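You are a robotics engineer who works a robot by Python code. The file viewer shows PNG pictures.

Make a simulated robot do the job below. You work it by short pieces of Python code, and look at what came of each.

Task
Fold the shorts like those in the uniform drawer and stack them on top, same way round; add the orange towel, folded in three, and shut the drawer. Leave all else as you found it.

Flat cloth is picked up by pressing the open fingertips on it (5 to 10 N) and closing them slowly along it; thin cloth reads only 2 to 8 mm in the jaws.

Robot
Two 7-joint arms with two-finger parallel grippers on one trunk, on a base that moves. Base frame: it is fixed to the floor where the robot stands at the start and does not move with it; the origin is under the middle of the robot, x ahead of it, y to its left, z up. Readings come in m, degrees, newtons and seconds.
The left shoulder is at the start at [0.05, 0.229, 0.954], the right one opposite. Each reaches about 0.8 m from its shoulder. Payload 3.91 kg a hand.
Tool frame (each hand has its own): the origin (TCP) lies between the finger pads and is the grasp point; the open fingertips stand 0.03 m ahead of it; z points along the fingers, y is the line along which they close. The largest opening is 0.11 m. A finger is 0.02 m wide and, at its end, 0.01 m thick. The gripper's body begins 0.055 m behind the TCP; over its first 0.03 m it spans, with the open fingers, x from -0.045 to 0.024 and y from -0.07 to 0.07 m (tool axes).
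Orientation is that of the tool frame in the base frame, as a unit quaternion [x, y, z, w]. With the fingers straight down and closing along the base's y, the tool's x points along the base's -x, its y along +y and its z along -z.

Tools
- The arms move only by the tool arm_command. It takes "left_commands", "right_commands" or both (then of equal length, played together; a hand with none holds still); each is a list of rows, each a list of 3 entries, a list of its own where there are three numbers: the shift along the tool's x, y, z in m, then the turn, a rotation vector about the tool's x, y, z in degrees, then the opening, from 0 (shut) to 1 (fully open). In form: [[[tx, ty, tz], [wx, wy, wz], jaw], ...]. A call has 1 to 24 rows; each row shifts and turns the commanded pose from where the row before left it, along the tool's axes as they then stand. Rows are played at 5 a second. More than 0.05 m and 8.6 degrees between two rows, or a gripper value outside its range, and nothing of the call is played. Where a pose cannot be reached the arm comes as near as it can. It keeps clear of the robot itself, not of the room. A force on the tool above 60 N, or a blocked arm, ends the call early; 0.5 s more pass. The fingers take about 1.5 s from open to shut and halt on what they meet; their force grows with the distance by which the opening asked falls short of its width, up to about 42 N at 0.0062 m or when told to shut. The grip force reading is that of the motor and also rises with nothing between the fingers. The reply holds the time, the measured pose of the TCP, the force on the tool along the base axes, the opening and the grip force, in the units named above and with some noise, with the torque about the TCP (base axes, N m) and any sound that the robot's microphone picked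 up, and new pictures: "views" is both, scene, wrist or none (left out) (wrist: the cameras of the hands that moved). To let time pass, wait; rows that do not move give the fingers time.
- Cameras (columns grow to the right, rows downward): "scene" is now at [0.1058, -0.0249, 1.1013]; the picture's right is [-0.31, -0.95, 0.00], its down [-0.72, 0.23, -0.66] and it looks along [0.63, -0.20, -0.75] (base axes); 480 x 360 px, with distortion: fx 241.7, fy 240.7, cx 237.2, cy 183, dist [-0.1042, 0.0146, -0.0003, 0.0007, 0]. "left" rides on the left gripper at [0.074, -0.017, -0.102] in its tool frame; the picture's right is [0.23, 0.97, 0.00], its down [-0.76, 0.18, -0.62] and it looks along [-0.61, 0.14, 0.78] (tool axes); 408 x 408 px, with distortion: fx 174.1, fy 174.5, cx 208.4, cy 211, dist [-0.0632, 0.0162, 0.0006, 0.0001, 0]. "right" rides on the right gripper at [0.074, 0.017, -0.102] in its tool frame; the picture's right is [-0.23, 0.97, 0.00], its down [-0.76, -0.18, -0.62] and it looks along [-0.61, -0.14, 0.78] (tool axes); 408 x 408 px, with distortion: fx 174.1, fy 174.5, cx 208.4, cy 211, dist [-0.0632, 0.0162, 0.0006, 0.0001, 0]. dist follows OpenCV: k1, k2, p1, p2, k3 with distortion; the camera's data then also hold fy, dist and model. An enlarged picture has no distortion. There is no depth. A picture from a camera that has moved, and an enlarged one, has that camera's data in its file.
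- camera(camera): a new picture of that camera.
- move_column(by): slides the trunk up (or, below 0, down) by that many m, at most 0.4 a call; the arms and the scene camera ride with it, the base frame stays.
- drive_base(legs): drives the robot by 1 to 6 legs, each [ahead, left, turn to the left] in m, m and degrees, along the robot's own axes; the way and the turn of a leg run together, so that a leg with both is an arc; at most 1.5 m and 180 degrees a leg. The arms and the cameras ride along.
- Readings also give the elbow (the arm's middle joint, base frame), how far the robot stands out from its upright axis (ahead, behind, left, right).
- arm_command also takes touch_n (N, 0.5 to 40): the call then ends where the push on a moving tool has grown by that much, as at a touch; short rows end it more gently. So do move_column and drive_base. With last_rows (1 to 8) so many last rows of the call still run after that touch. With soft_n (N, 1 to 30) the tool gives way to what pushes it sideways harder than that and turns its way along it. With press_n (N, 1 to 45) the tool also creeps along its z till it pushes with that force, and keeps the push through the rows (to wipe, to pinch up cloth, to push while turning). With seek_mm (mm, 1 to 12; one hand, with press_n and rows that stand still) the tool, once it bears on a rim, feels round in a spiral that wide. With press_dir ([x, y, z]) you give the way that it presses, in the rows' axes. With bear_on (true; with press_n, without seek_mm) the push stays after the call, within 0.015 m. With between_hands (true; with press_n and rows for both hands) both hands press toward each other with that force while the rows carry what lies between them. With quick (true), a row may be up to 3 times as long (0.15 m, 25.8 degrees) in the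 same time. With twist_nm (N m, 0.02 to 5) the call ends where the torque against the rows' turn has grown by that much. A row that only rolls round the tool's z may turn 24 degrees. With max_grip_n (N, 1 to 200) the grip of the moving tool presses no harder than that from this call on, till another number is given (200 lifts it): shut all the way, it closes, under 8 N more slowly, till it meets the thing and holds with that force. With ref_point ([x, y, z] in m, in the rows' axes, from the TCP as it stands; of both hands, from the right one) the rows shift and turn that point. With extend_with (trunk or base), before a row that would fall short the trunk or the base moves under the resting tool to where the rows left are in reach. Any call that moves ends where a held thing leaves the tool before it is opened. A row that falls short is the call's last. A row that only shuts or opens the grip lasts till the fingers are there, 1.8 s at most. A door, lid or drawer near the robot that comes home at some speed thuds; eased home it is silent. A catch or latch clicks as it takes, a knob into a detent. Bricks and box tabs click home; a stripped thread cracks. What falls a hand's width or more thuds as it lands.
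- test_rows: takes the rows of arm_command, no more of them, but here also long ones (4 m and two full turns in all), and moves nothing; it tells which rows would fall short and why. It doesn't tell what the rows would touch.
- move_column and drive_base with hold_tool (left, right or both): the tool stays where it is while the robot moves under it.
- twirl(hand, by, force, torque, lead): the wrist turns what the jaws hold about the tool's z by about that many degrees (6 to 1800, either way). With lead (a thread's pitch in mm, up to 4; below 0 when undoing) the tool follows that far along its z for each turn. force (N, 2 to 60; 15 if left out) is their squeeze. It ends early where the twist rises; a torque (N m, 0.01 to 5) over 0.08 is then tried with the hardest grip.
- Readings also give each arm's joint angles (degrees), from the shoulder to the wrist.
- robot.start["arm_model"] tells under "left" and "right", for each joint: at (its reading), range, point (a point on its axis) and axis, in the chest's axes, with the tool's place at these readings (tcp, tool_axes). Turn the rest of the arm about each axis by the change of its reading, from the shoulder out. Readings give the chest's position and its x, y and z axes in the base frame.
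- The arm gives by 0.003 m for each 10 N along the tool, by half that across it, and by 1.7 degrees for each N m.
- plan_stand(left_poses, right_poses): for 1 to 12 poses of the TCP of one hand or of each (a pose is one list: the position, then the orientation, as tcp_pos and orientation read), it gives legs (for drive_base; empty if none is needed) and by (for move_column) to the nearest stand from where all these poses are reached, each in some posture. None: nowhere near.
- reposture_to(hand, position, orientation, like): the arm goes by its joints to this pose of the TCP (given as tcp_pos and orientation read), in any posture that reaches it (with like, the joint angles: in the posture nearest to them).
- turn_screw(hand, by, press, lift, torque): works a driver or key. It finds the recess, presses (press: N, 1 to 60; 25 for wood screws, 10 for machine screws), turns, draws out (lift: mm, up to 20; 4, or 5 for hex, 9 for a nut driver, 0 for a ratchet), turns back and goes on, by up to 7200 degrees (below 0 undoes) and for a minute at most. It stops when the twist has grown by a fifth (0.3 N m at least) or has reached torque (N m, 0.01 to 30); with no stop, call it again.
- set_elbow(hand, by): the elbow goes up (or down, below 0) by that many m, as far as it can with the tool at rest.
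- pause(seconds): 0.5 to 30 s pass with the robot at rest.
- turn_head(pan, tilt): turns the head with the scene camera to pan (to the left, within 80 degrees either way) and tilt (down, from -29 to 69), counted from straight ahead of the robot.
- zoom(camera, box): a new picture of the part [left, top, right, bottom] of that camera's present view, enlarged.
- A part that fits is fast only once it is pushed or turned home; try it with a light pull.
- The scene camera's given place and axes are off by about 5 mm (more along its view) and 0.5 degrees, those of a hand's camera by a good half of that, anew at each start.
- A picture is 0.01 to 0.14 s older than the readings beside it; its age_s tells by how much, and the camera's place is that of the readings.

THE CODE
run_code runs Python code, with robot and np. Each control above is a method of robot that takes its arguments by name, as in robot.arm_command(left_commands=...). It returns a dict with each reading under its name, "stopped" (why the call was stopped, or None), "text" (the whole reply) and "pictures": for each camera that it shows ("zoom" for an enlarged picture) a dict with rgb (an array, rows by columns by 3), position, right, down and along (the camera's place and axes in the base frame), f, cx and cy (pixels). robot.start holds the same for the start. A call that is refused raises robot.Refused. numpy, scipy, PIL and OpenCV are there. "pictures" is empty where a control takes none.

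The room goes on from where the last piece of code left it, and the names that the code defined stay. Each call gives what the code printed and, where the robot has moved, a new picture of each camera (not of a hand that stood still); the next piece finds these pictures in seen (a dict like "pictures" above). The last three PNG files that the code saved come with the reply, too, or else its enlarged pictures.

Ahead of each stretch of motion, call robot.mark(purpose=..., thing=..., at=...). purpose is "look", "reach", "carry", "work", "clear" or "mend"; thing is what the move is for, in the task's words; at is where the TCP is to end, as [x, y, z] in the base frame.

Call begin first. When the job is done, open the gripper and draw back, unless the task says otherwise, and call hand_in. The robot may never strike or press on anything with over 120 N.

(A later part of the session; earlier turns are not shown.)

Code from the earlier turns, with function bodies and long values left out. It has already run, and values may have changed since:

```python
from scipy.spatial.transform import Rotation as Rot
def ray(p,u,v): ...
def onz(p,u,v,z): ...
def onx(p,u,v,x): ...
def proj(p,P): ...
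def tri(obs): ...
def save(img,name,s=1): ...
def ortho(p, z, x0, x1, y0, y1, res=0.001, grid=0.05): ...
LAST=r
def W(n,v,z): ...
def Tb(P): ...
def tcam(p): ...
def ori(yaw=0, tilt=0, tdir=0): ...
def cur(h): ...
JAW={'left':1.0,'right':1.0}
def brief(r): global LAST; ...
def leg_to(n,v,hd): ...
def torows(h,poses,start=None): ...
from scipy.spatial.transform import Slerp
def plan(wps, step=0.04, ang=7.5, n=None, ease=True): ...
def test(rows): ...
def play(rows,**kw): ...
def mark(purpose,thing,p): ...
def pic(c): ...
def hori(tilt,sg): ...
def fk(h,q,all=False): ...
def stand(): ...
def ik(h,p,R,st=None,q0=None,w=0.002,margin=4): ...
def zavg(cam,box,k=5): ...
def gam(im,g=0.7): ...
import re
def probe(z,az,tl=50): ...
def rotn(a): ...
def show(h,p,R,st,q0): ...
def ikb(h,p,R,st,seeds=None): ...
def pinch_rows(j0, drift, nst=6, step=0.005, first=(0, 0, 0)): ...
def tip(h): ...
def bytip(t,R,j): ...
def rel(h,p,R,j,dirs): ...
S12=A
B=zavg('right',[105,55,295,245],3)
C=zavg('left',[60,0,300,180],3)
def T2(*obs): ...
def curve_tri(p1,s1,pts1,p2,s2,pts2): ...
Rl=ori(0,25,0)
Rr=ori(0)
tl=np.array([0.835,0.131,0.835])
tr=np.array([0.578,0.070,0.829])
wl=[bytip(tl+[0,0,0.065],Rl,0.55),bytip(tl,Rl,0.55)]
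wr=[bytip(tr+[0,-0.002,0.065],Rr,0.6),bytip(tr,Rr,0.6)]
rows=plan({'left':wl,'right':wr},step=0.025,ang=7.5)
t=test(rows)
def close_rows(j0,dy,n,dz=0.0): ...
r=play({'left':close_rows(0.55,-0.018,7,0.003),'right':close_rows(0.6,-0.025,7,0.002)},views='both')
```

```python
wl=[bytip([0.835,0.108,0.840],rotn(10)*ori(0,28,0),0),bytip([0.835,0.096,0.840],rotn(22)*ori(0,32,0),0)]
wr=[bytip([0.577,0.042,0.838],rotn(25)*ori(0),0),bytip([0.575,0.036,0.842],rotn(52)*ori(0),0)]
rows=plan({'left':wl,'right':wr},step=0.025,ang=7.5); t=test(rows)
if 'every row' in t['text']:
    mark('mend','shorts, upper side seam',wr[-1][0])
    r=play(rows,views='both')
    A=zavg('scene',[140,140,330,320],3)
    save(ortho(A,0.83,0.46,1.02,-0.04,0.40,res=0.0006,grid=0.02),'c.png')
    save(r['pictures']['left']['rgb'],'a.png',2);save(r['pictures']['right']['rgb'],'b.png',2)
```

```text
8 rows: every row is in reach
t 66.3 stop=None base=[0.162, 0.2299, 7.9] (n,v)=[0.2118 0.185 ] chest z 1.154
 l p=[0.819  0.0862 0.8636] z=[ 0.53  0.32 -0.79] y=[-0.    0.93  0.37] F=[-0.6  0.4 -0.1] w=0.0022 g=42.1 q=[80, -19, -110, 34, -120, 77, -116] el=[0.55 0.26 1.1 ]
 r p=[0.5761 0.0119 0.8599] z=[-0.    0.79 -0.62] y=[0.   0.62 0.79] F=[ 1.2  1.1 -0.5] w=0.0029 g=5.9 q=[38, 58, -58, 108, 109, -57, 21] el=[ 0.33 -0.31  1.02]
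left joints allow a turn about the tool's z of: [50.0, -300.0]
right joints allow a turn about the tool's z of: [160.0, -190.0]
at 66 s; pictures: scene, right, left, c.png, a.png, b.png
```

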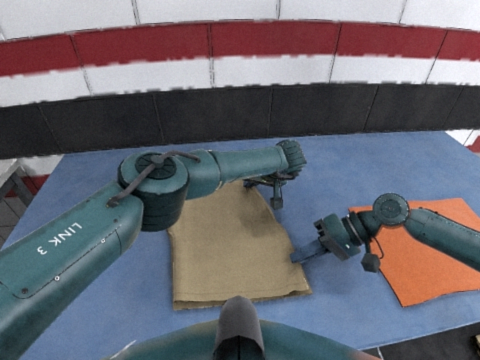

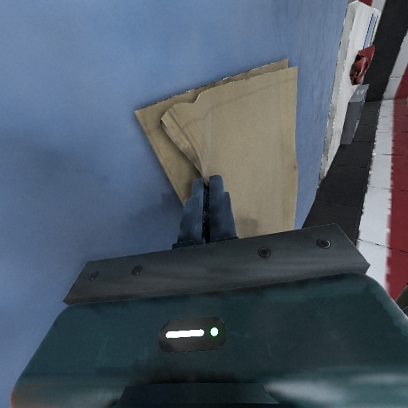

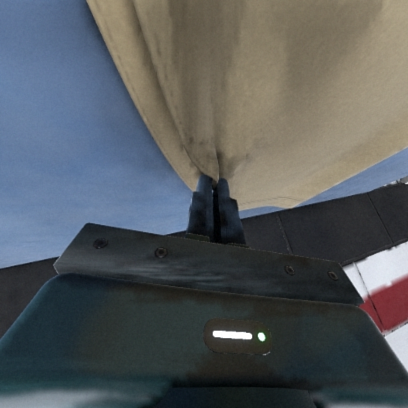

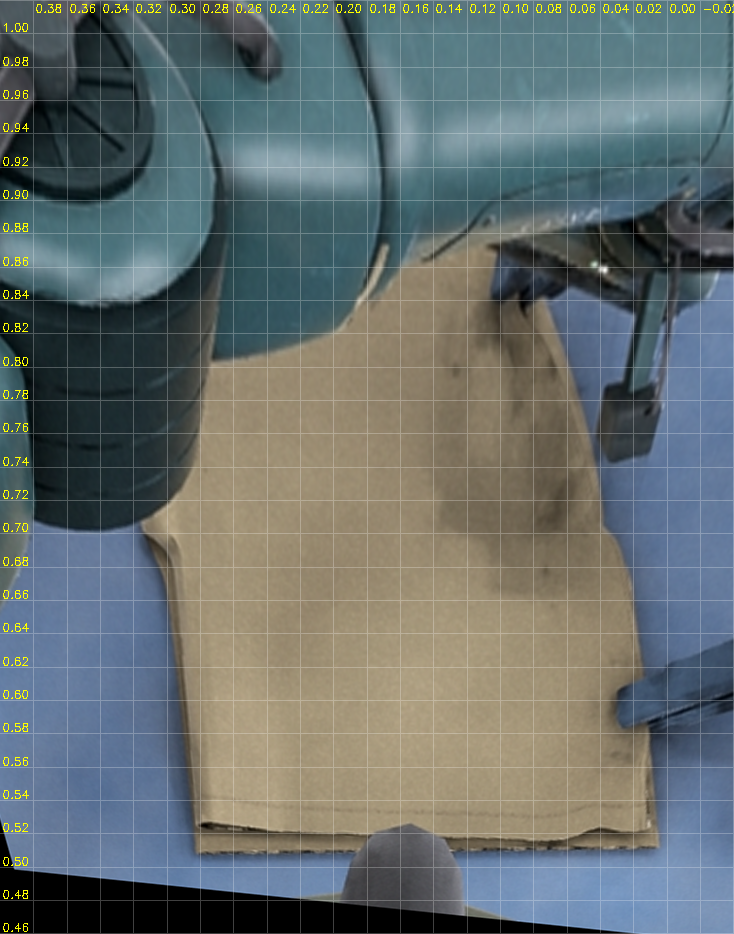

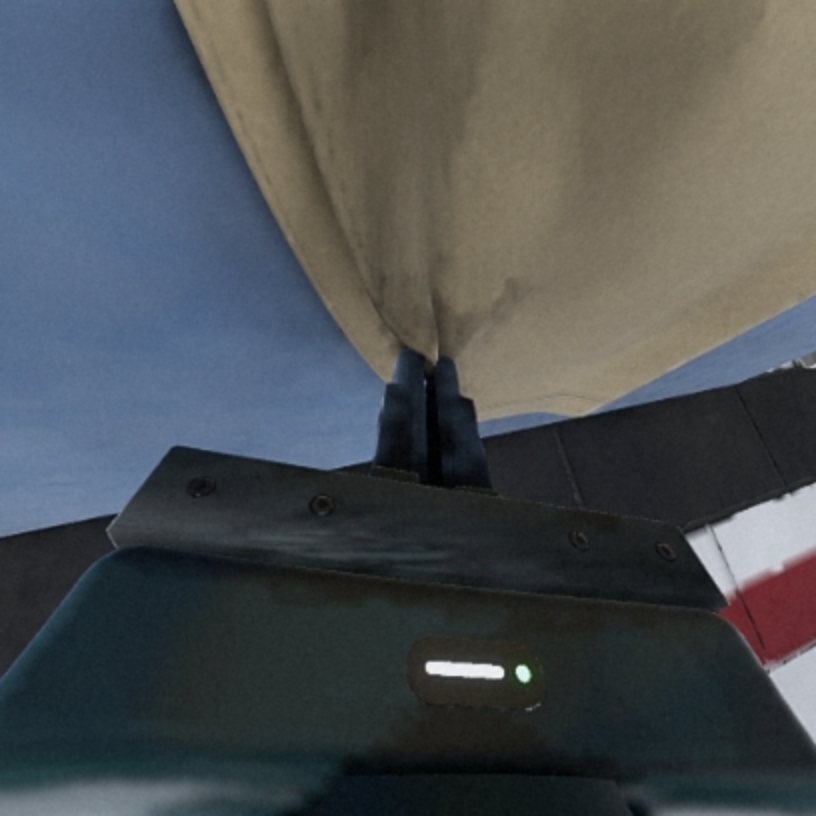

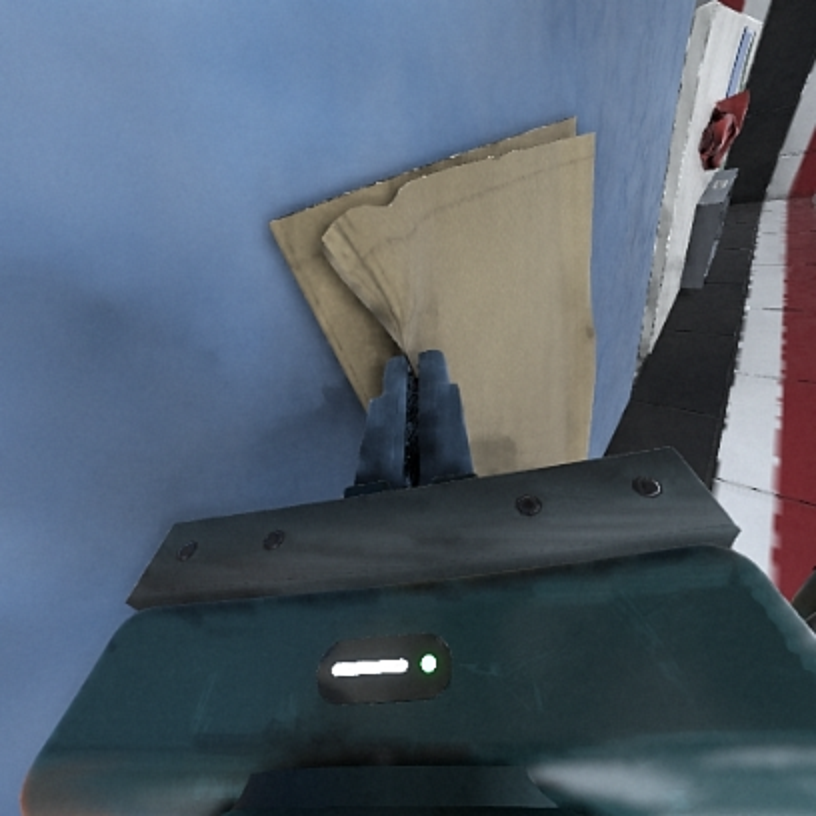

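```python
pl,Rl=cur('left'); pr,Rr=cur('right')
L=[(pl,Rl,0.12),(pl+[0,-0.003,0.001],Rl,0.24),(pl+[-0.003,-0.010,0.006],Rl,0.24),(pl+[-0.01,-0.016,0.018],Rl,0.24)]
Rg=[(pr,Rr,0.12),(pr+[0,-0.003,0.001],Rr,0.24),(pr+[0,-0.014,0.006],Rr,0.24),(pr+[0,-0.03,0.017],Rr,0.24)]
r0={'left':torows('left',L),'right':torows('right',Rg)}
def plan_from(starts,jaws,wps,**kw):
    global cur
    c0=cur; j0=dict(JAW)
    try:
        cur=lambda h: starts[h]; JAW.update(jaws); return plan(wps,**kw)
    finally:
        cur=c0; JAW.update(j0)
Rq=ori(90)
sl=Slerp([0,1],Rot.concatenate([Rl,Rq])); sr=Slerp([0,1],Rot.concatenate([Rr,Rq]))
wl=[(pl+[-0.025,-0.005,0.055],sl(0.1),0.3),(np.array([0.75,0.21,0.955]),sl(0.6),0.5),(np.array([0.715,0.278,0.945]),Rq,0.64)]
wr=[(pr+[0.005,-0.04,0.055],sr(0.1),0.3),(np.array([0.65,0.02,0.955]),sr(0.6),0.5),(np.array([0.715,0.096,0.945]),Rq,0.64)]
r1=plan_from({'left':L[-1][:2],'right':Rg[-1][:2]},{'left':0.24,'right':0.24},{'left':wl,'right':wr},step=0.04,ang=8.2,ease=False)
rows={h:r0[h]+r1[h] for h in r0}; t=test(rows)
if 'every row' in t['text']:
    mark('reach','shorts, line of the cross fold',wr[-1][0])
    r=play(rows,views='both')
    A=zavg('scene',[140,140,330,320],3)
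    save(ortho(A,0.83,0.46,1.02,-0.04,0.40,res=0.0006,grid=0.02),'c.png')
    save(r['pictures']['left']['rgb'],'a.png',2);save(r['pictures']['right']['rgb'],'b.png',2)
```

```text
17 rows: every row is in reach
t 70.6 stop=None base=[0.162, 0.2299, 7.9] (n,v)=[0.2118 0.185 ] chest z 1.155
 l p=[0.7158 0.2778 0.9444] z=[-0.  0. -1.] y=[-1.  0.  0.] F=[-0.1 -0.2  0. ] w=0.0701 g=0.1 q=[80, 34, -81, 92, -98, 95, -26] el=[0.57 0.54 1.11]
 r p=[0.7145 0.0966 0.9456] z=[ 0. -0. -1.] y=[-1.  0. -0.] F=[-0.5  0.6  0.2] w=0.0704 g=0.1 q=[78, 15, -76, 79, 76, -99, -34] el=[ 0.53 -0.14  1.1 ]
left joints allow a turn about the tool's z of: [140.0, -200.0]
right joints allow a turn about the tool's z of: [210.0, -130.0]
at 71 s; pictures: scene, right, left, c.png, a.png, b.png
```

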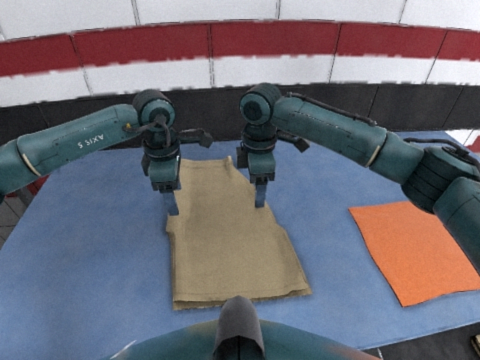

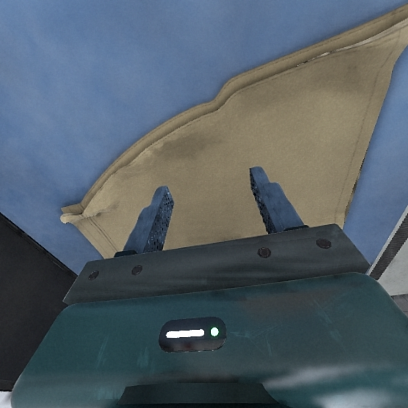

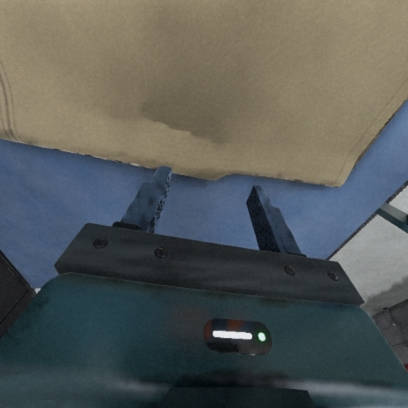

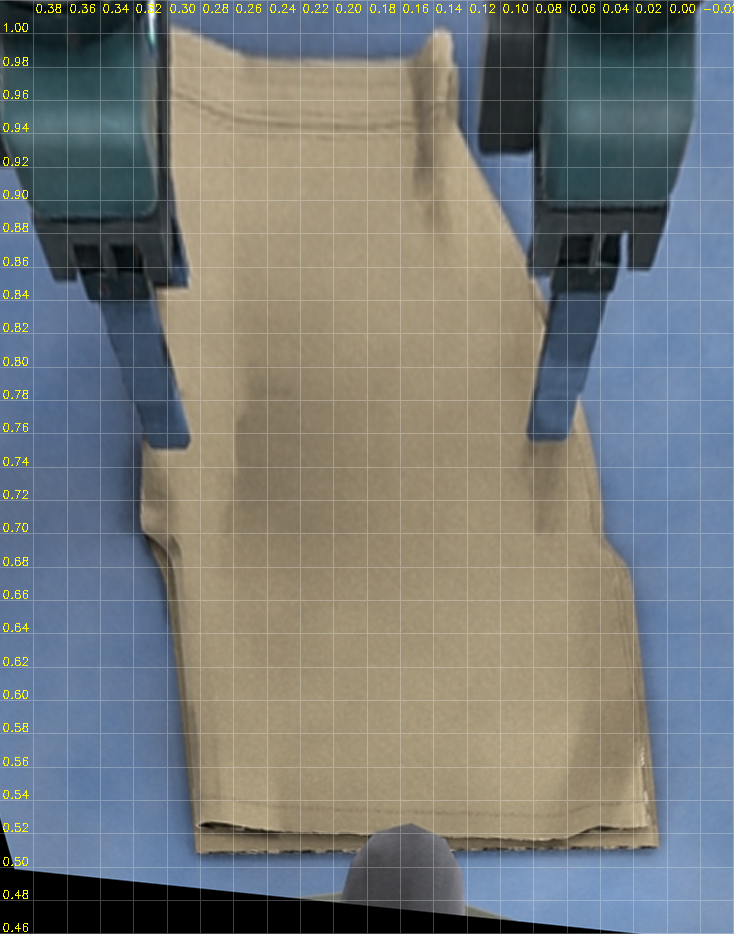

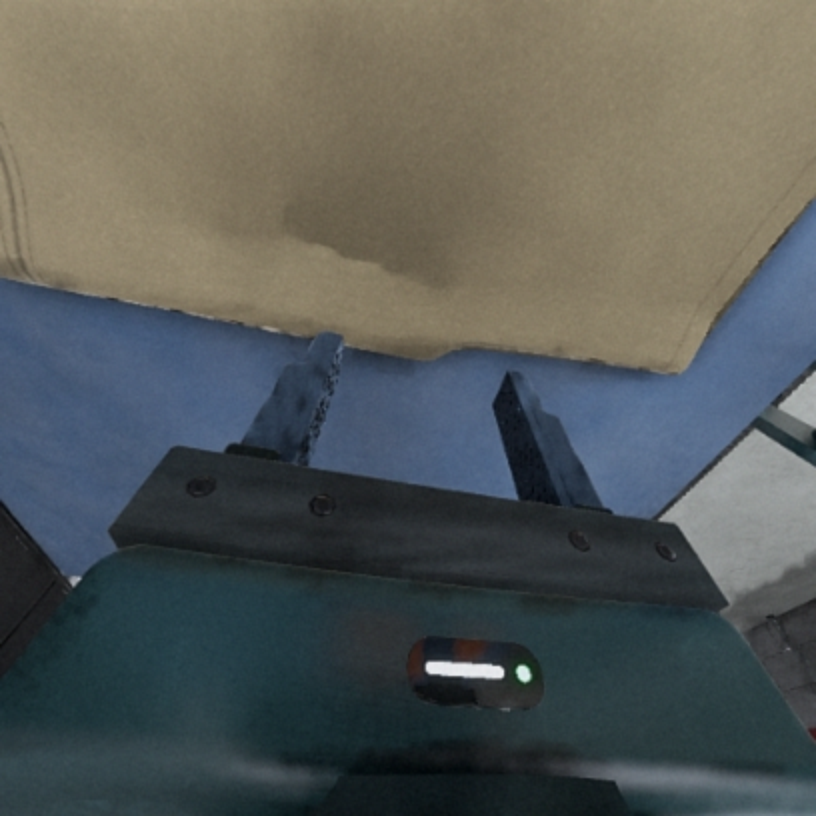

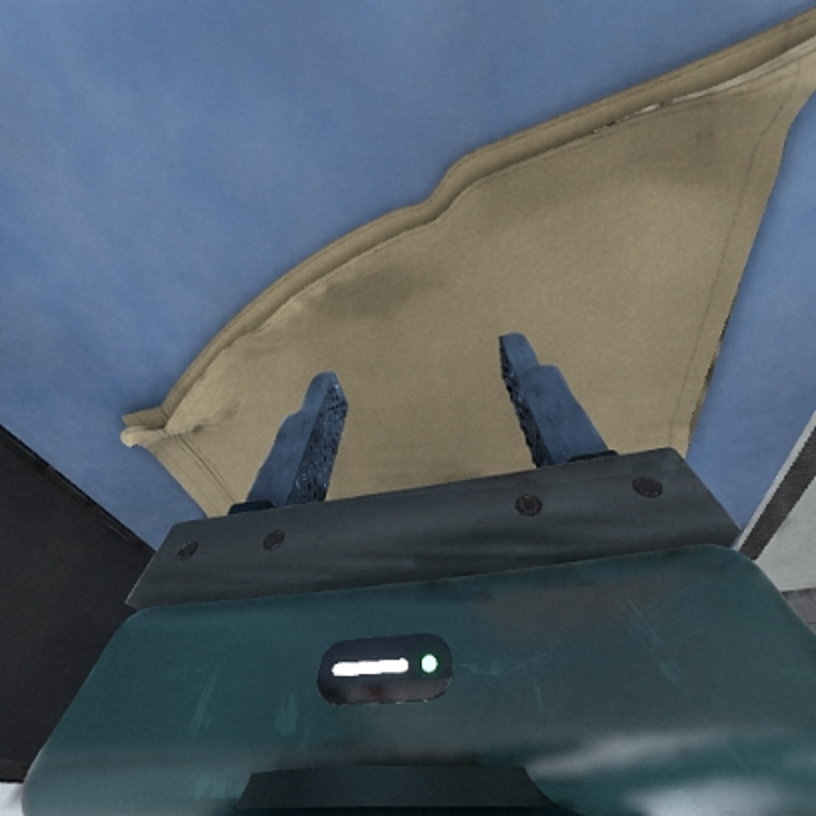

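```python
Rq=ori(90)
gl=np.array([0.715,0.272,0.861]); gr=np.array([0.715,0.094,0.861]); j=0.68
rows=plan({'left':[(gl,Rq,j)],'right':[(gr,Rq,j)]},step=0.022); t=test(rows)
if 'every row' in t['text']:
    mark('reach','shorts, line of the cross fold',gr)
    r=play(rows)
    pr_=pinch_rows(j,0,nst=7,step=0.005); print(len(pr_))
    r=play({'left':pr_,'right':pr_},press_n=8,views='both')
    A=zavg('scene',[140,140,330,320],3)
    save(gam(A['rgb']),'c.png',2)
    save(r['pictures']['left']['rgb'],'a.png',2);save(r['pictures']['right']['rgb'],'b.png',2)
```

```text
5 rows: every row is in reach
t 72.1 stop=None base=[0.162, 0.2299, 7.9] (n,v)=[0.2118 0.185 ] chest z 1.154
 l p=[0.7146 0.272  0.8606] z=[ 0. -0. -1.] y=[-1.  0. -0.] F=[-0.3 -0.   0.2] w=0.0730 g=0.1 q=[73, 32, -85, 90, -105, 86, -27] el=[0.56 0.53 1.08]
 r p=[0.7142 0.0943 0.861 ] z=[ 0. -0. -1.] y=[-1.  0. -0.] F=[-0.1  0.5  0.5] w=0.0736 g=0.0 q=[71, 15, -81, 76, 71, -90, -36] el=[ 0.52 -0.14  1.06]
left joints allow a turn about the tool's z of: [140.0, -210.0]
right joints allow a turn about the tool's z of: [230.0, -130.0]
22
t 84.1 stop=None base=[0.162, 0.2299, 7.9] (n,v)=[0.2118 0.185 ] chest z 1.154
 l p=[0.7141 0.2711 0.8509] z=[ 0.01 -0.01 -1.  ] y=[-1.   -0.   -0.01] F=[-1.4 -0.2  8.3] w=0.0083 g=11.1 q=[72, 32, -85, 89, -105, 85, -27] el=[0.56 0.53 1.07]
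 r p=[0.7151 0.0947 0.8521] z=[ 0.01  0.   -1.  ] y=[-1.    0.   -0.01] F=[1.8 1.2 6.2] w=0.0090 g=40.2 q=[70, 15, -81, 75, 70, -88, -37] el=[ 0.52 -0.13  1.05]
left joints allow a turn about the tool's z of: [140.0, -220.0]
right joints allow a turn about the tool's z of: [250.0, -130.0]
at 84 s; pictures: scene, right, left, c.png, a.png, b.png
```

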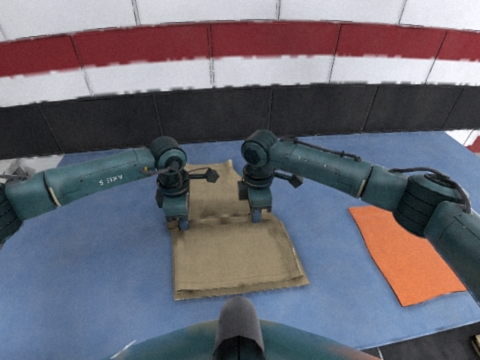

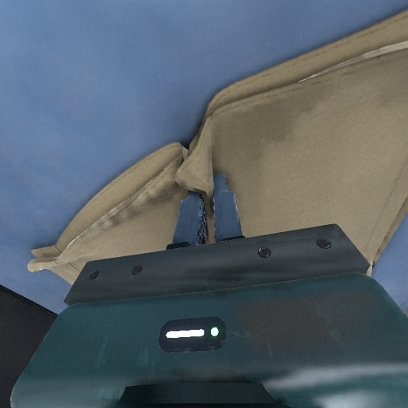

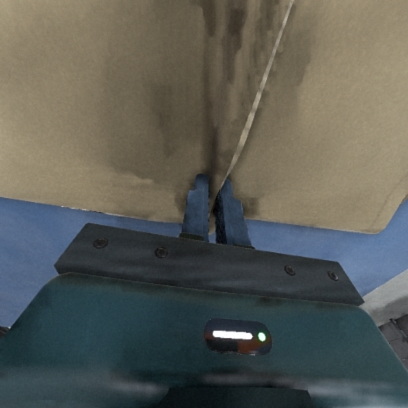

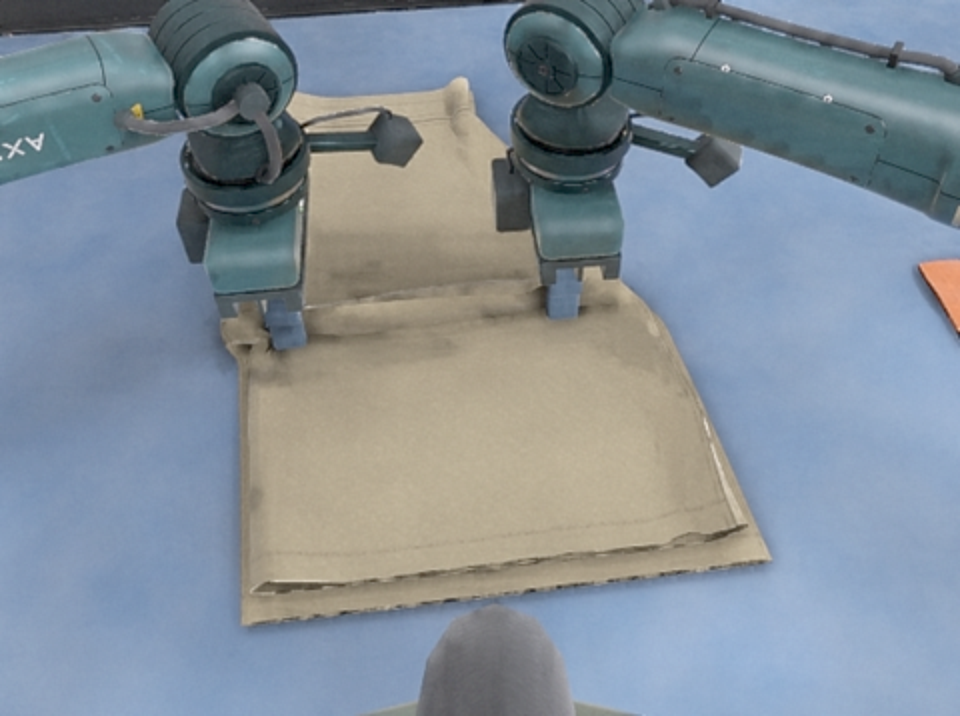

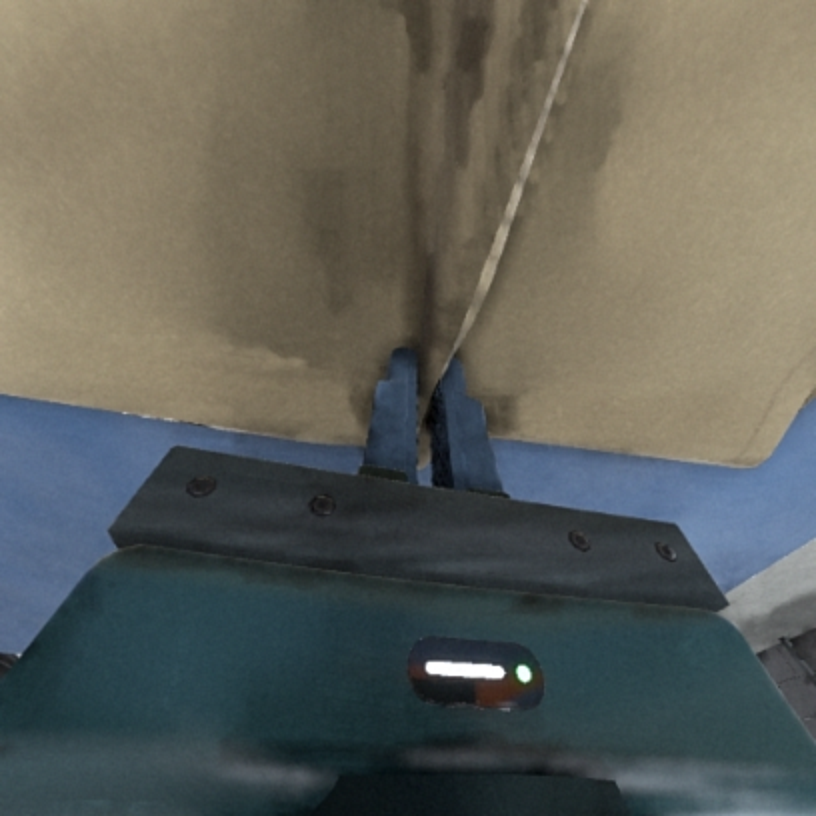

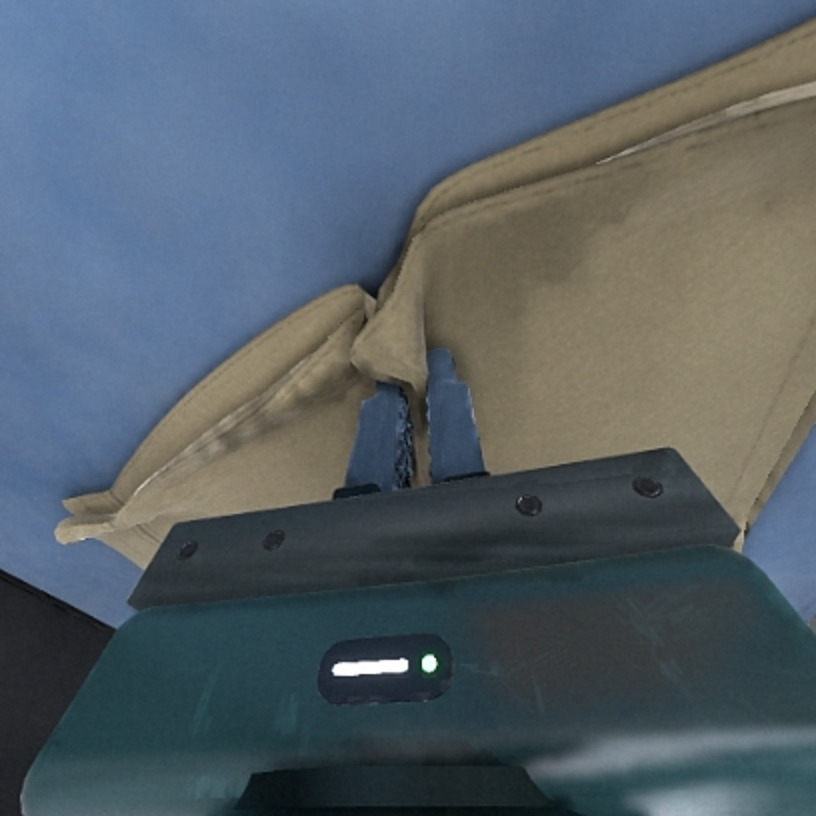

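```python
tl0,tr0=tip('left'),tip('right')
wl=[bytip(tl0+[0,0,0.03],ori(90),0),bytip(tl0+[0,0.001,0.10],ori(90,10,0),0)]
wr=[bytip(tr0+[0,0,0.03],ori(90),0),bytip(tr0+[0,-0.001,0.10],ori(90,10,0),0)]
rows=plan({'left':wl,'right':wr},step=0.016); t=test(rows)
if 'every row' in t['text']:
    mark('work','shorts, cross fold',wr[-1][0]+[0,0,0.18])
    r=play(rows,views='both')
    A=zavg('scene',[140,140,330,320],3)
    save(gam(A['rgb']),'c.png',2)
    save(r['pictures']['left']['rgb'],'a.png',2);save(r['pictures']['right']['rgb'],'b.png',2)
```

```text
8 rows: every row is in reach
t 86.0 stop=None base=[0.162, 0.2299, 7.9] (n,v)=[0.2118 0.185 ] chest z 1.154
 l p=[0.7104 0.2721 0.9464] z=[ 0.17 -0.   -0.99] y=[-0.99  0.   -0.17] F=[-0.1 -2.  -0.7] w=0.0077 g=9.2 q=[80, 36, -81, 102, -106, 91, -20] el=[0.56 0.55 1.11]
 r p=[0.7103 0.0938 0.947 ] z=[ 0.17 -0.   -0.99] y=[-0.99 -0.   -0.17] F=[-0.2  3.  -0.1] w=0.0090 g=39.3 q=[77, 19, -76, 90, 69, -94, -29] el=[ 0.52 -0.16  1.09]
left joints allow a turn about the tool's z of: [150.0, -200.0]
right joints allow a turn about the tool's z of: [210.0, -140.0]
at 86 s; pictures: scene, right, left, c.png, a.png, b.png
```

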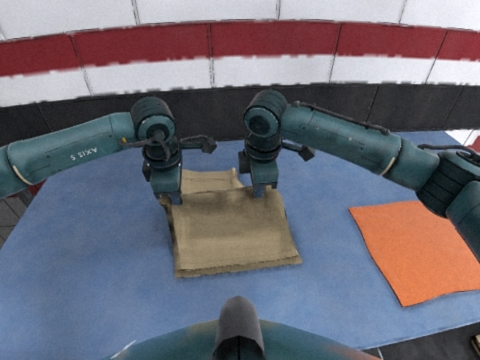

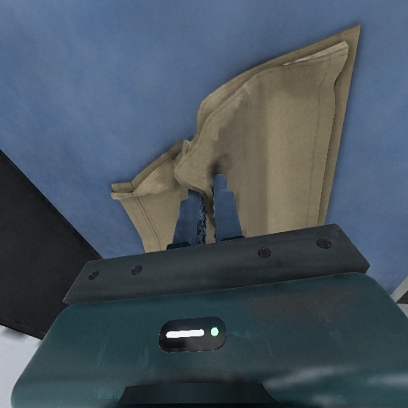

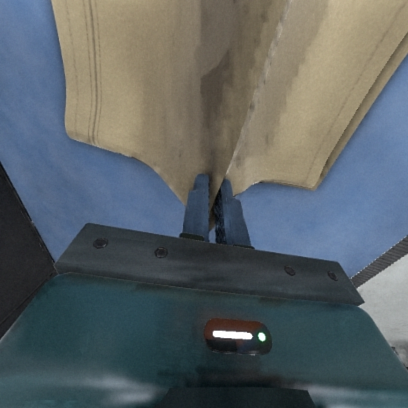

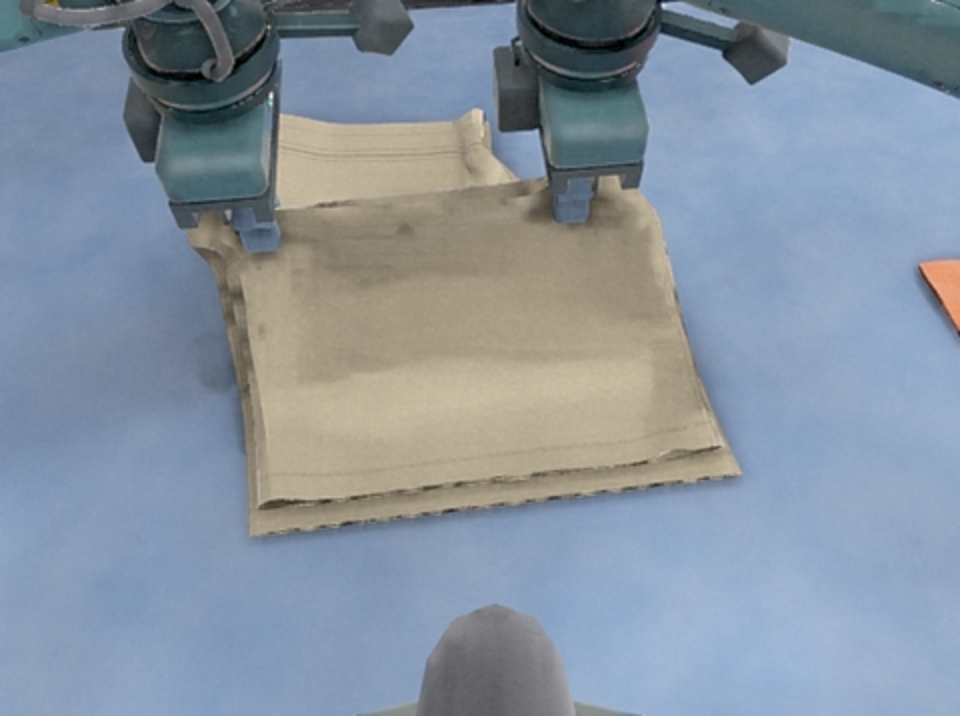

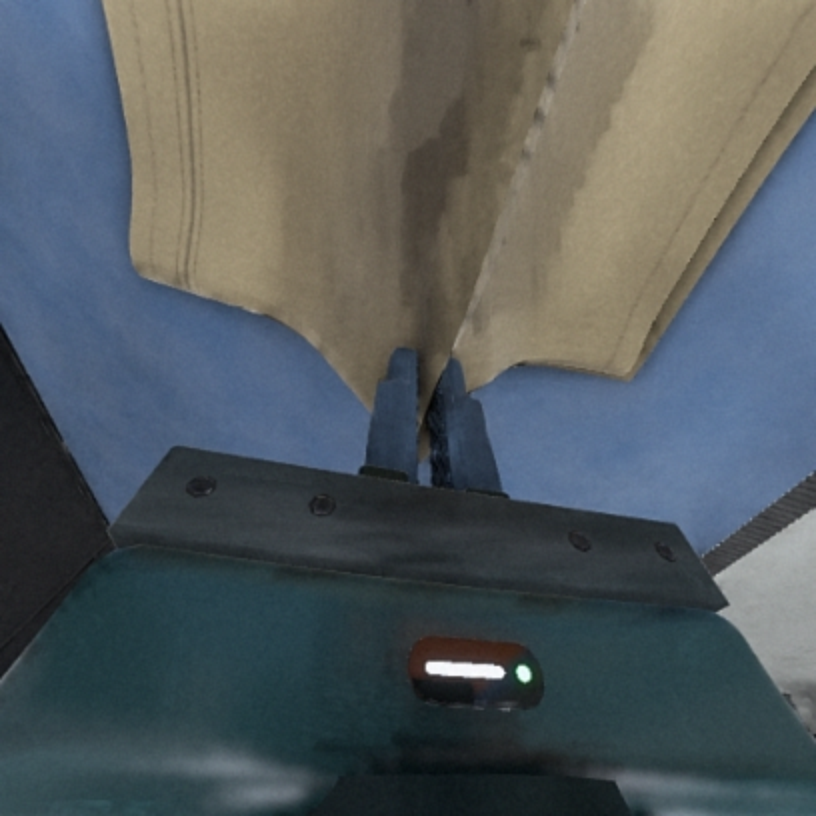

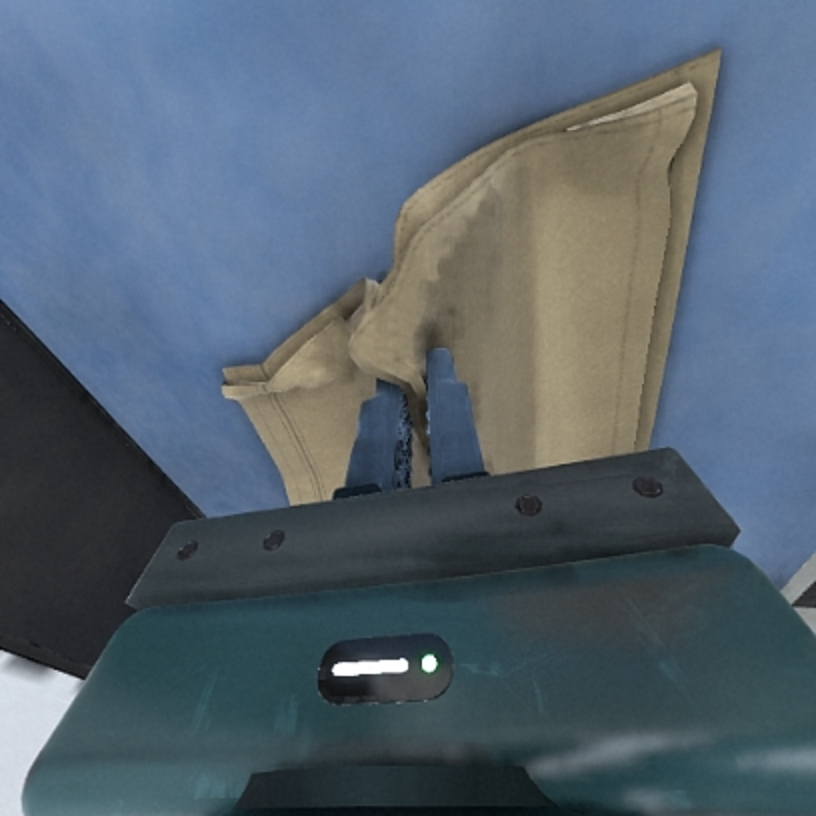

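```python
tl0,tr0=tip('left'),tip('right')
wl=[bytip([0.716,tl0[1]-0.001,1.0],ori(90,25,0),0),bytip([0.722,tl0[1]-0.001,1.10],ori(90,45,0),0)]
wr=[bytip([0.716,tr0[1]+0.001,1.0],ori(90,25,0),0),bytip([0.722,tr0[1]+0.001,1.10],ori(90,45,0),0)]
rows=plan({'left':wl,'right':wr},step=0.02); t=test(rows)
if 'every row' in t['text']:
    r=play(rows,views='both')
    A=zavg('scene',[120,60,340,300],3)
    save(gam(A['rgb']),'c.png',2)
    save(r['pictures']['left']['rgb'],'a.png',2);save(r['pictures']['right']['rgb'],'b.png',2)
for s in ((0.195,0.11,1.154,-92),):
    for tv,tz,th in ((-0.66,0.93,50),(-0.56,0.83,45),(-0.448,0.705,38)):
        R=rotn(-th)*ori(0)
        ikb('left',bytip([0.344,tv,tz],R,0)[0],R,s,[LAST['left_joint angles']]); ikb('right',bytip([0.168,tv,tz],R,0)[0],R,s,[LAST['right_joint angles']])
```

```text
10 rows: every row is in reach
t 88.5 stop=None base=[0.162, 0.2299, 7.9] (n,v)=[0.2118 0.185 ] chest z 1.153
 l p=[0.7011 0.2699 1.1207] z=[ 0.7   0.01 -0.71] y=[-0.71  0.   -0.7 ] F=[ 0.1 -0.9 -1.4] w=0.0077 g=8.7 q=[96, 38, -76, 122, -122, 100, -8] el=[0.56 0.56 1.19]
 r p=[0.7016 0.0947 1.1216] z=[ 0.7  -0.   -0.71] y=[-0.71  0.   -0.7 ] F=[-0.1  0.7 -0.5] w=0.0086 g=39.2 q=[92, 25, -72, 113, 54, -98, -16] el=[ 0.52 -0.19  1.17]
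left joints allow a turn about the tool's z of: [170.0, -190.0]
right joints allow a turn about the tool's z of: [210.0, -170.0]
   l [ 0.344 -0.637  0.949] [  80.   22.  -87.   57. -136.   48.  -36.] err 0.0 0.0 el [ 0.51 -0.24  1.1 ]
   r [ 0.168 -0.637  0.949] [ 80.  -8. -83.  28.  42. -47. -39.] err 0.0 0.0 el [ 0.02 -0.23  1.1 ]
   l [ 0.344 -0.539  0.851] [  71.   32.  -92.   80. -148.   53.  -18.] err 0.0 0.0 el [ 0.56 -0.21  1.06]
   r [ 0.168 -0.539  0.851] [ 70.   7. -89.  63.  29. -58. -18.] err 0.0 0.0 el [-0.06 -0.22  1.05]
   l [ 0.344 -0.43   0.729] [  59.   35.  -98.   89. -160.   55.   -4.] err 0.0 0.0 el [ 0.58 -0.18  1.01]
   r [ 0.168 -0.43   0.729] [ 57.  11. -95.  74.  20. -61.  -6.] err 0.0 0.0 el [-0.08 -0.19  0.98]
at 89 s; pictures: scene, right, left, c.png, a.png, b.png
```

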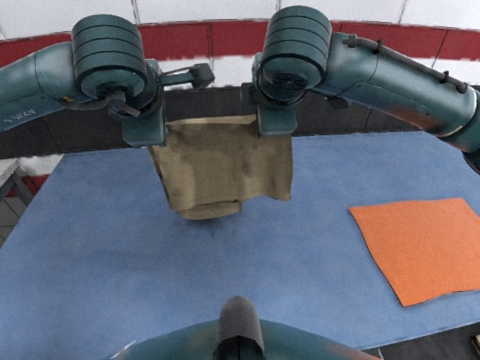

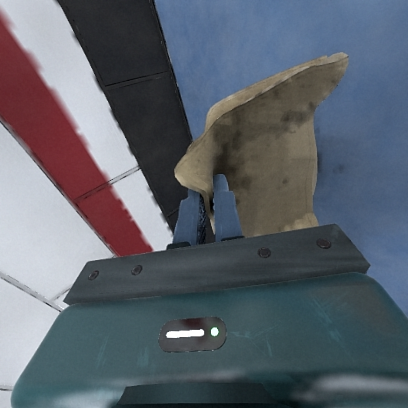

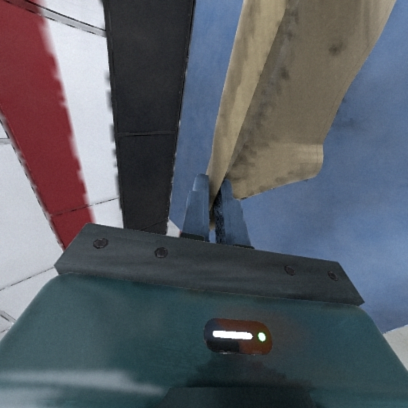

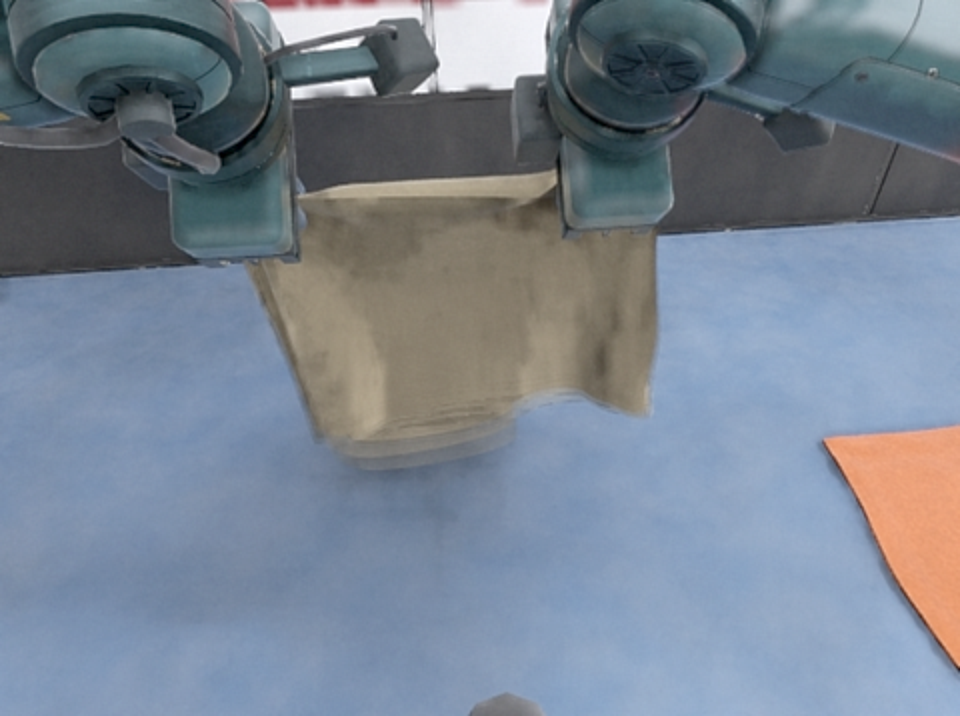

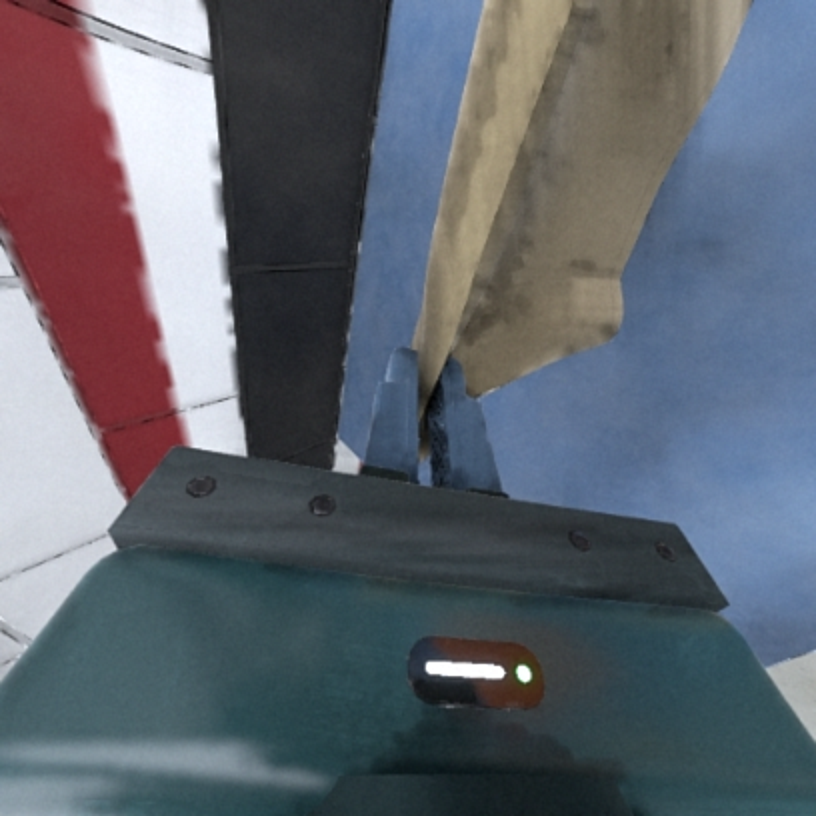

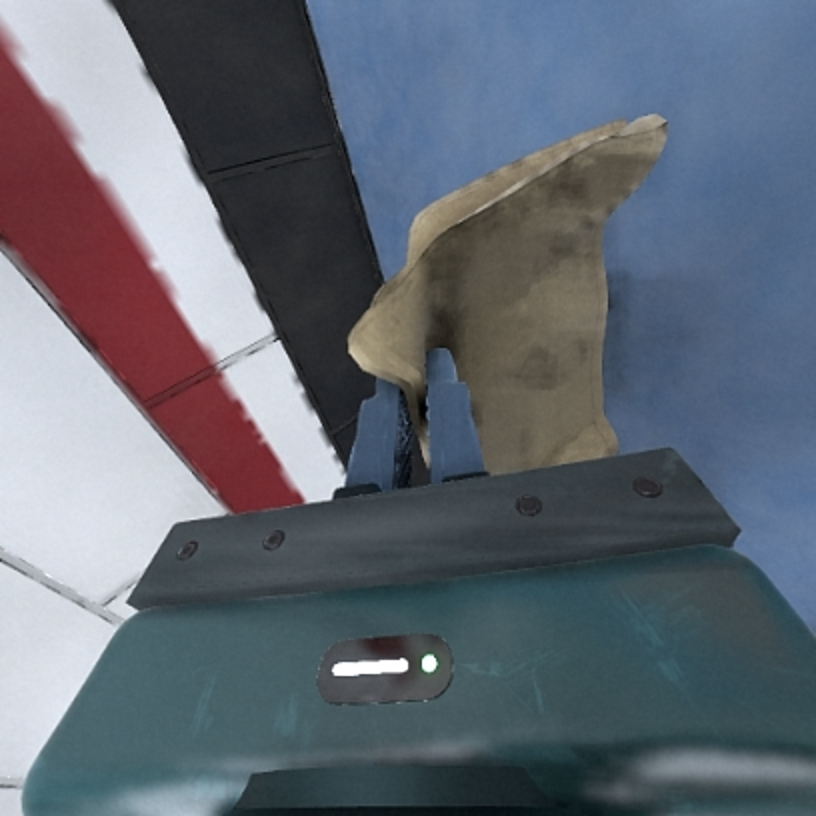

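```python
st=stand(); hd=st[3]
def probe2(z,az,tl=40,h='left'):
    a=np.radians(az+hd); u=np.array([np.cos(a),np.sin(a),0]); c=np.array([st[0],st[1],0])
    Rr=Rot.from_rotvec(np.array([-np.sin(a),np.cos(a),0])*np.radians(tl))*ori(hd+(90 if az<=90 else 110))
    zt=Rr.as_matrix()[:,2]; ds=np.arange(0.34,0.07,-0.02)
    a0=np.radians(hd+50)
    poses=[(c+np.array([np.cos(a0),np.sin(a0),0])*0.52+[0,0,0.92],ori(hd+80),0.0),(c+u*0.4+[0,0,z],Rr,0.0)]+[(c+u*d+[0,0,z]-0.03*zt,Rr,0.0) for d in ds]
    t=robot.test_rows(left_commands=torows('left',poses))['text']
    m=re.search(r'\(row (\d+): ([^;]*); short by ([\d.]+)',t)
    if not m: return t[:60]
    k=int(m.group(1)); return (round(ds[max(k-3,0)]+float(m.group(3))-0.007,3), k, m.group(2))
for az in (75,90,110):
    for z in (0.82,0.78,0.74,0.70):
        print(az,z,probe2(z,az))
print(LAST['stands out'])
```

```text
75 0.82 (np.float64(0.239), 8, 'joint 4 at its end (1 is at the shoulder)')
75 0.78 (np.float64(0.174), 12, 'joint 4 at its end (1 is at the shoulder)')
75 0.74 (np.float64(0.172), 12, "the arm would meet the robot's body")
75 0.7 (np.float64(0.207), 10, "the arm would meet the robot's body")
90 0.82 (np.float64(0.224), 9, 'joint 4 at its end (1 is at the shoulder)')
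90 0.78 (np.float64(0.167), 12, "the arm would meet the robot's body")
90 0.74 (np.float64(0.244), 8, 'joint 3, 7 at its end (1 is at the shoulder)')
90 0.7 (np.float64(0.357), 2, 'joint 3, 7 at its end (1 is at the shoulder)')
110 0.82 (np.float64(0.358), 2, 'joint 2, 3 at its end (1 is at the shoulder)')
110 0.78 (np.float64(0.386), 2, 'joint 2, 3 at its end (1 is at the shoulder)')
110 0.74 (np.float64(0.419), 2, 'joint 2, 3 at its end (1 is at the shoulder)')
110 0.7 (np.float64(0.455), 2, 'joint 2, 3 at its end (1 is at the shoulder)')
[0.53, 0.3, 0.47, 0.41]
at 92 s; pictures: scene
```

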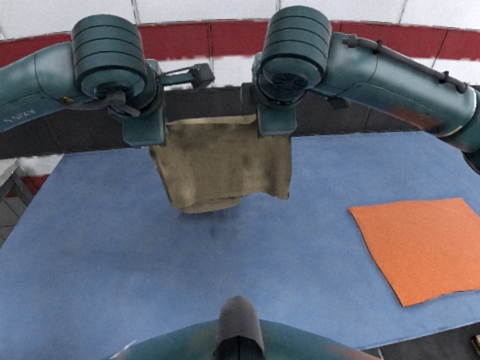

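```python
mark('carry','shorts to the stack in the uniform drawer',(0.168,-0.43,0.73))
l=leg_to(0.187,0.118,-94); print(l)
r=brief(robot.drive_base(legs=[l]))
print(tip('left'),tip('right'))
save(r['pictures']['scene']['rgb'],'a.png',2)
```

```text
[0.03897937005863763, -0.06874040330142799, -88.2]
t 98.0 stop=stopped in leg 1: the robot was blocked (the scanner: something stands in the base's way); the commanded pose is now the measured one base=[0.1717, 0.2094, -23.0] (n,v)=[0.2164 0.1628] chest z 1.153
 l p=[ 0.6788 -0.0163  1.1205] z=[ 0.61 -0.36 -0.71] y=[-0.61  0.36 -0.71] F=[-0.5 -0.6 -1.6] w=0.0077 g=9.4 q=[96, 38, -76, 122, -122, 100, -8] el=[0.7  0.31 1.19]
 r p=[ 0.5889 -0.167   1.1212] z=[ 0.61 -0.36 -0.71] y=[-0.61  0.36 -0.71] F=[ 0.1  1.2 -0.5] w=0.0086 g=40.0 q=[91, 25, -72, 113, 54, -97, -16] el=[ 0.29 -0.32  1.17]
stops so far: 1
stopped in leg 1: the robot was blocked (the scanner: something stands in the base's way); the commanded pose is now the measured one
[ 0.6971 -0.027   1.0992] [ 0.6071 -0.1779  1.1   ]
at 98 s; pictures: scene, right, left, a.png
```

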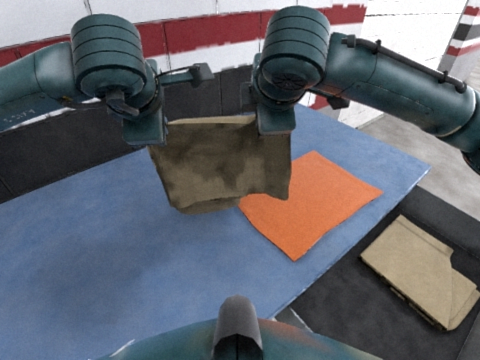

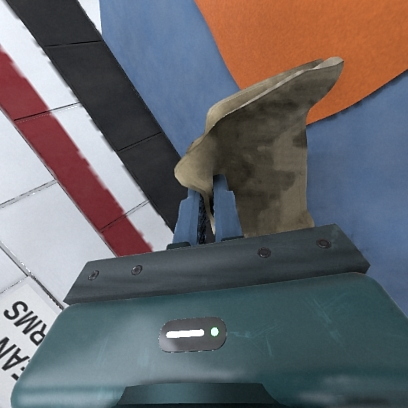

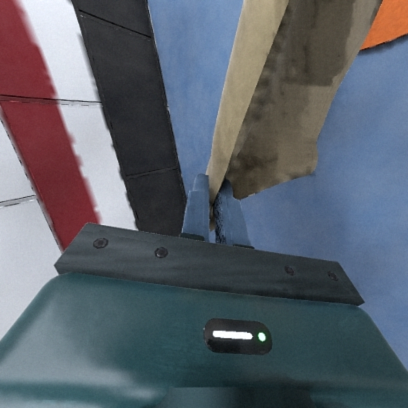

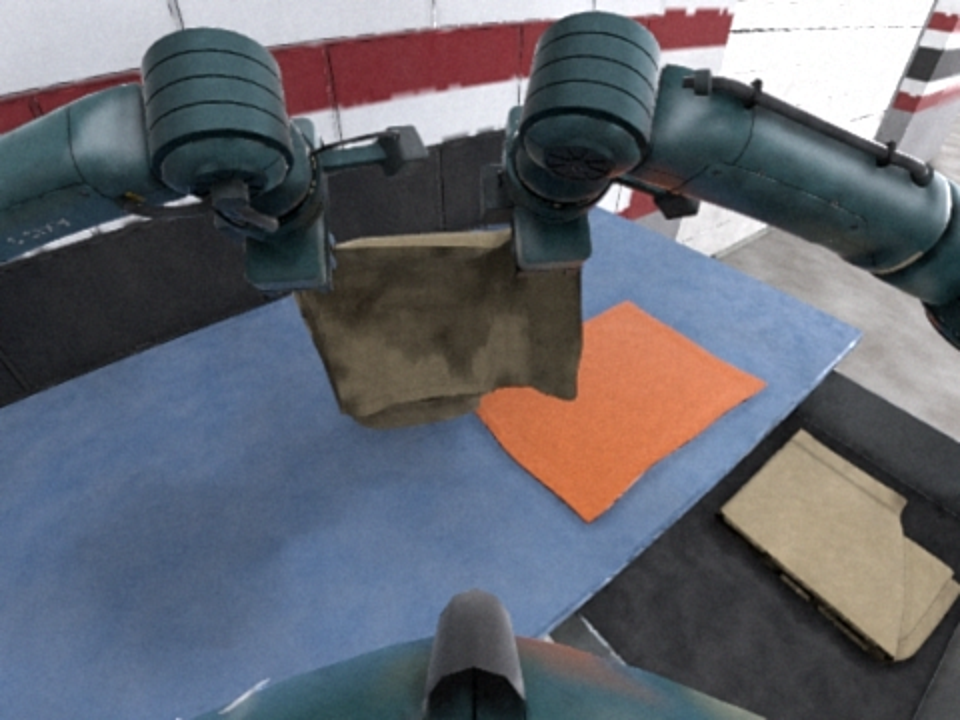

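```python
mark('mend','shorts to the stack in the uniform drawer',(0.168,-0.43,0.73))
r=brief(robot.drive_base(legs=[[-0.055,0,0],[-0.02,0.0,-57.0]]))
print(tip('left'),tip('right'), LAST['stands out'])
save(r['pictures']['scene']['rgb'],'a.png',2)
```

```text
t 101.5 stop=None base=[0.1076, 0.244, -79.2] (n,v)=[0.1623 0.2116] chest z 1.153
 l p=[ 0.2733 -0.2715  1.1206] z=[ 0.04 -0.7  -0.71] y=[-0.03  0.71 -0.71] F=[-0.6  0.2 -1.2] w=0.0077 g=8.6 q=[96, 38, -76, 122, -122, 100, -8] el=[ 0.56 -0.11  1.19]
 r p=[ 0.0981 -0.2804  1.121 ] z=[ 0.04 -0.71 -0.71] y=[-0.04  0.71 -0.71] F=[ 0.5  0.4 -0.5] w=0.0086 g=39.2 q=[91, 25, -72, 113, 54, -98, -16] el=[-0.19 -0.11  1.17]
stops so far: 1
[ 0.2746 -0.2927  1.0993] [ 0.0992 -0.3016  1.0998] [0.53, 0.3, 0.47, 0.41]
at 102 s; pictures: scene, right, left, a.png
```

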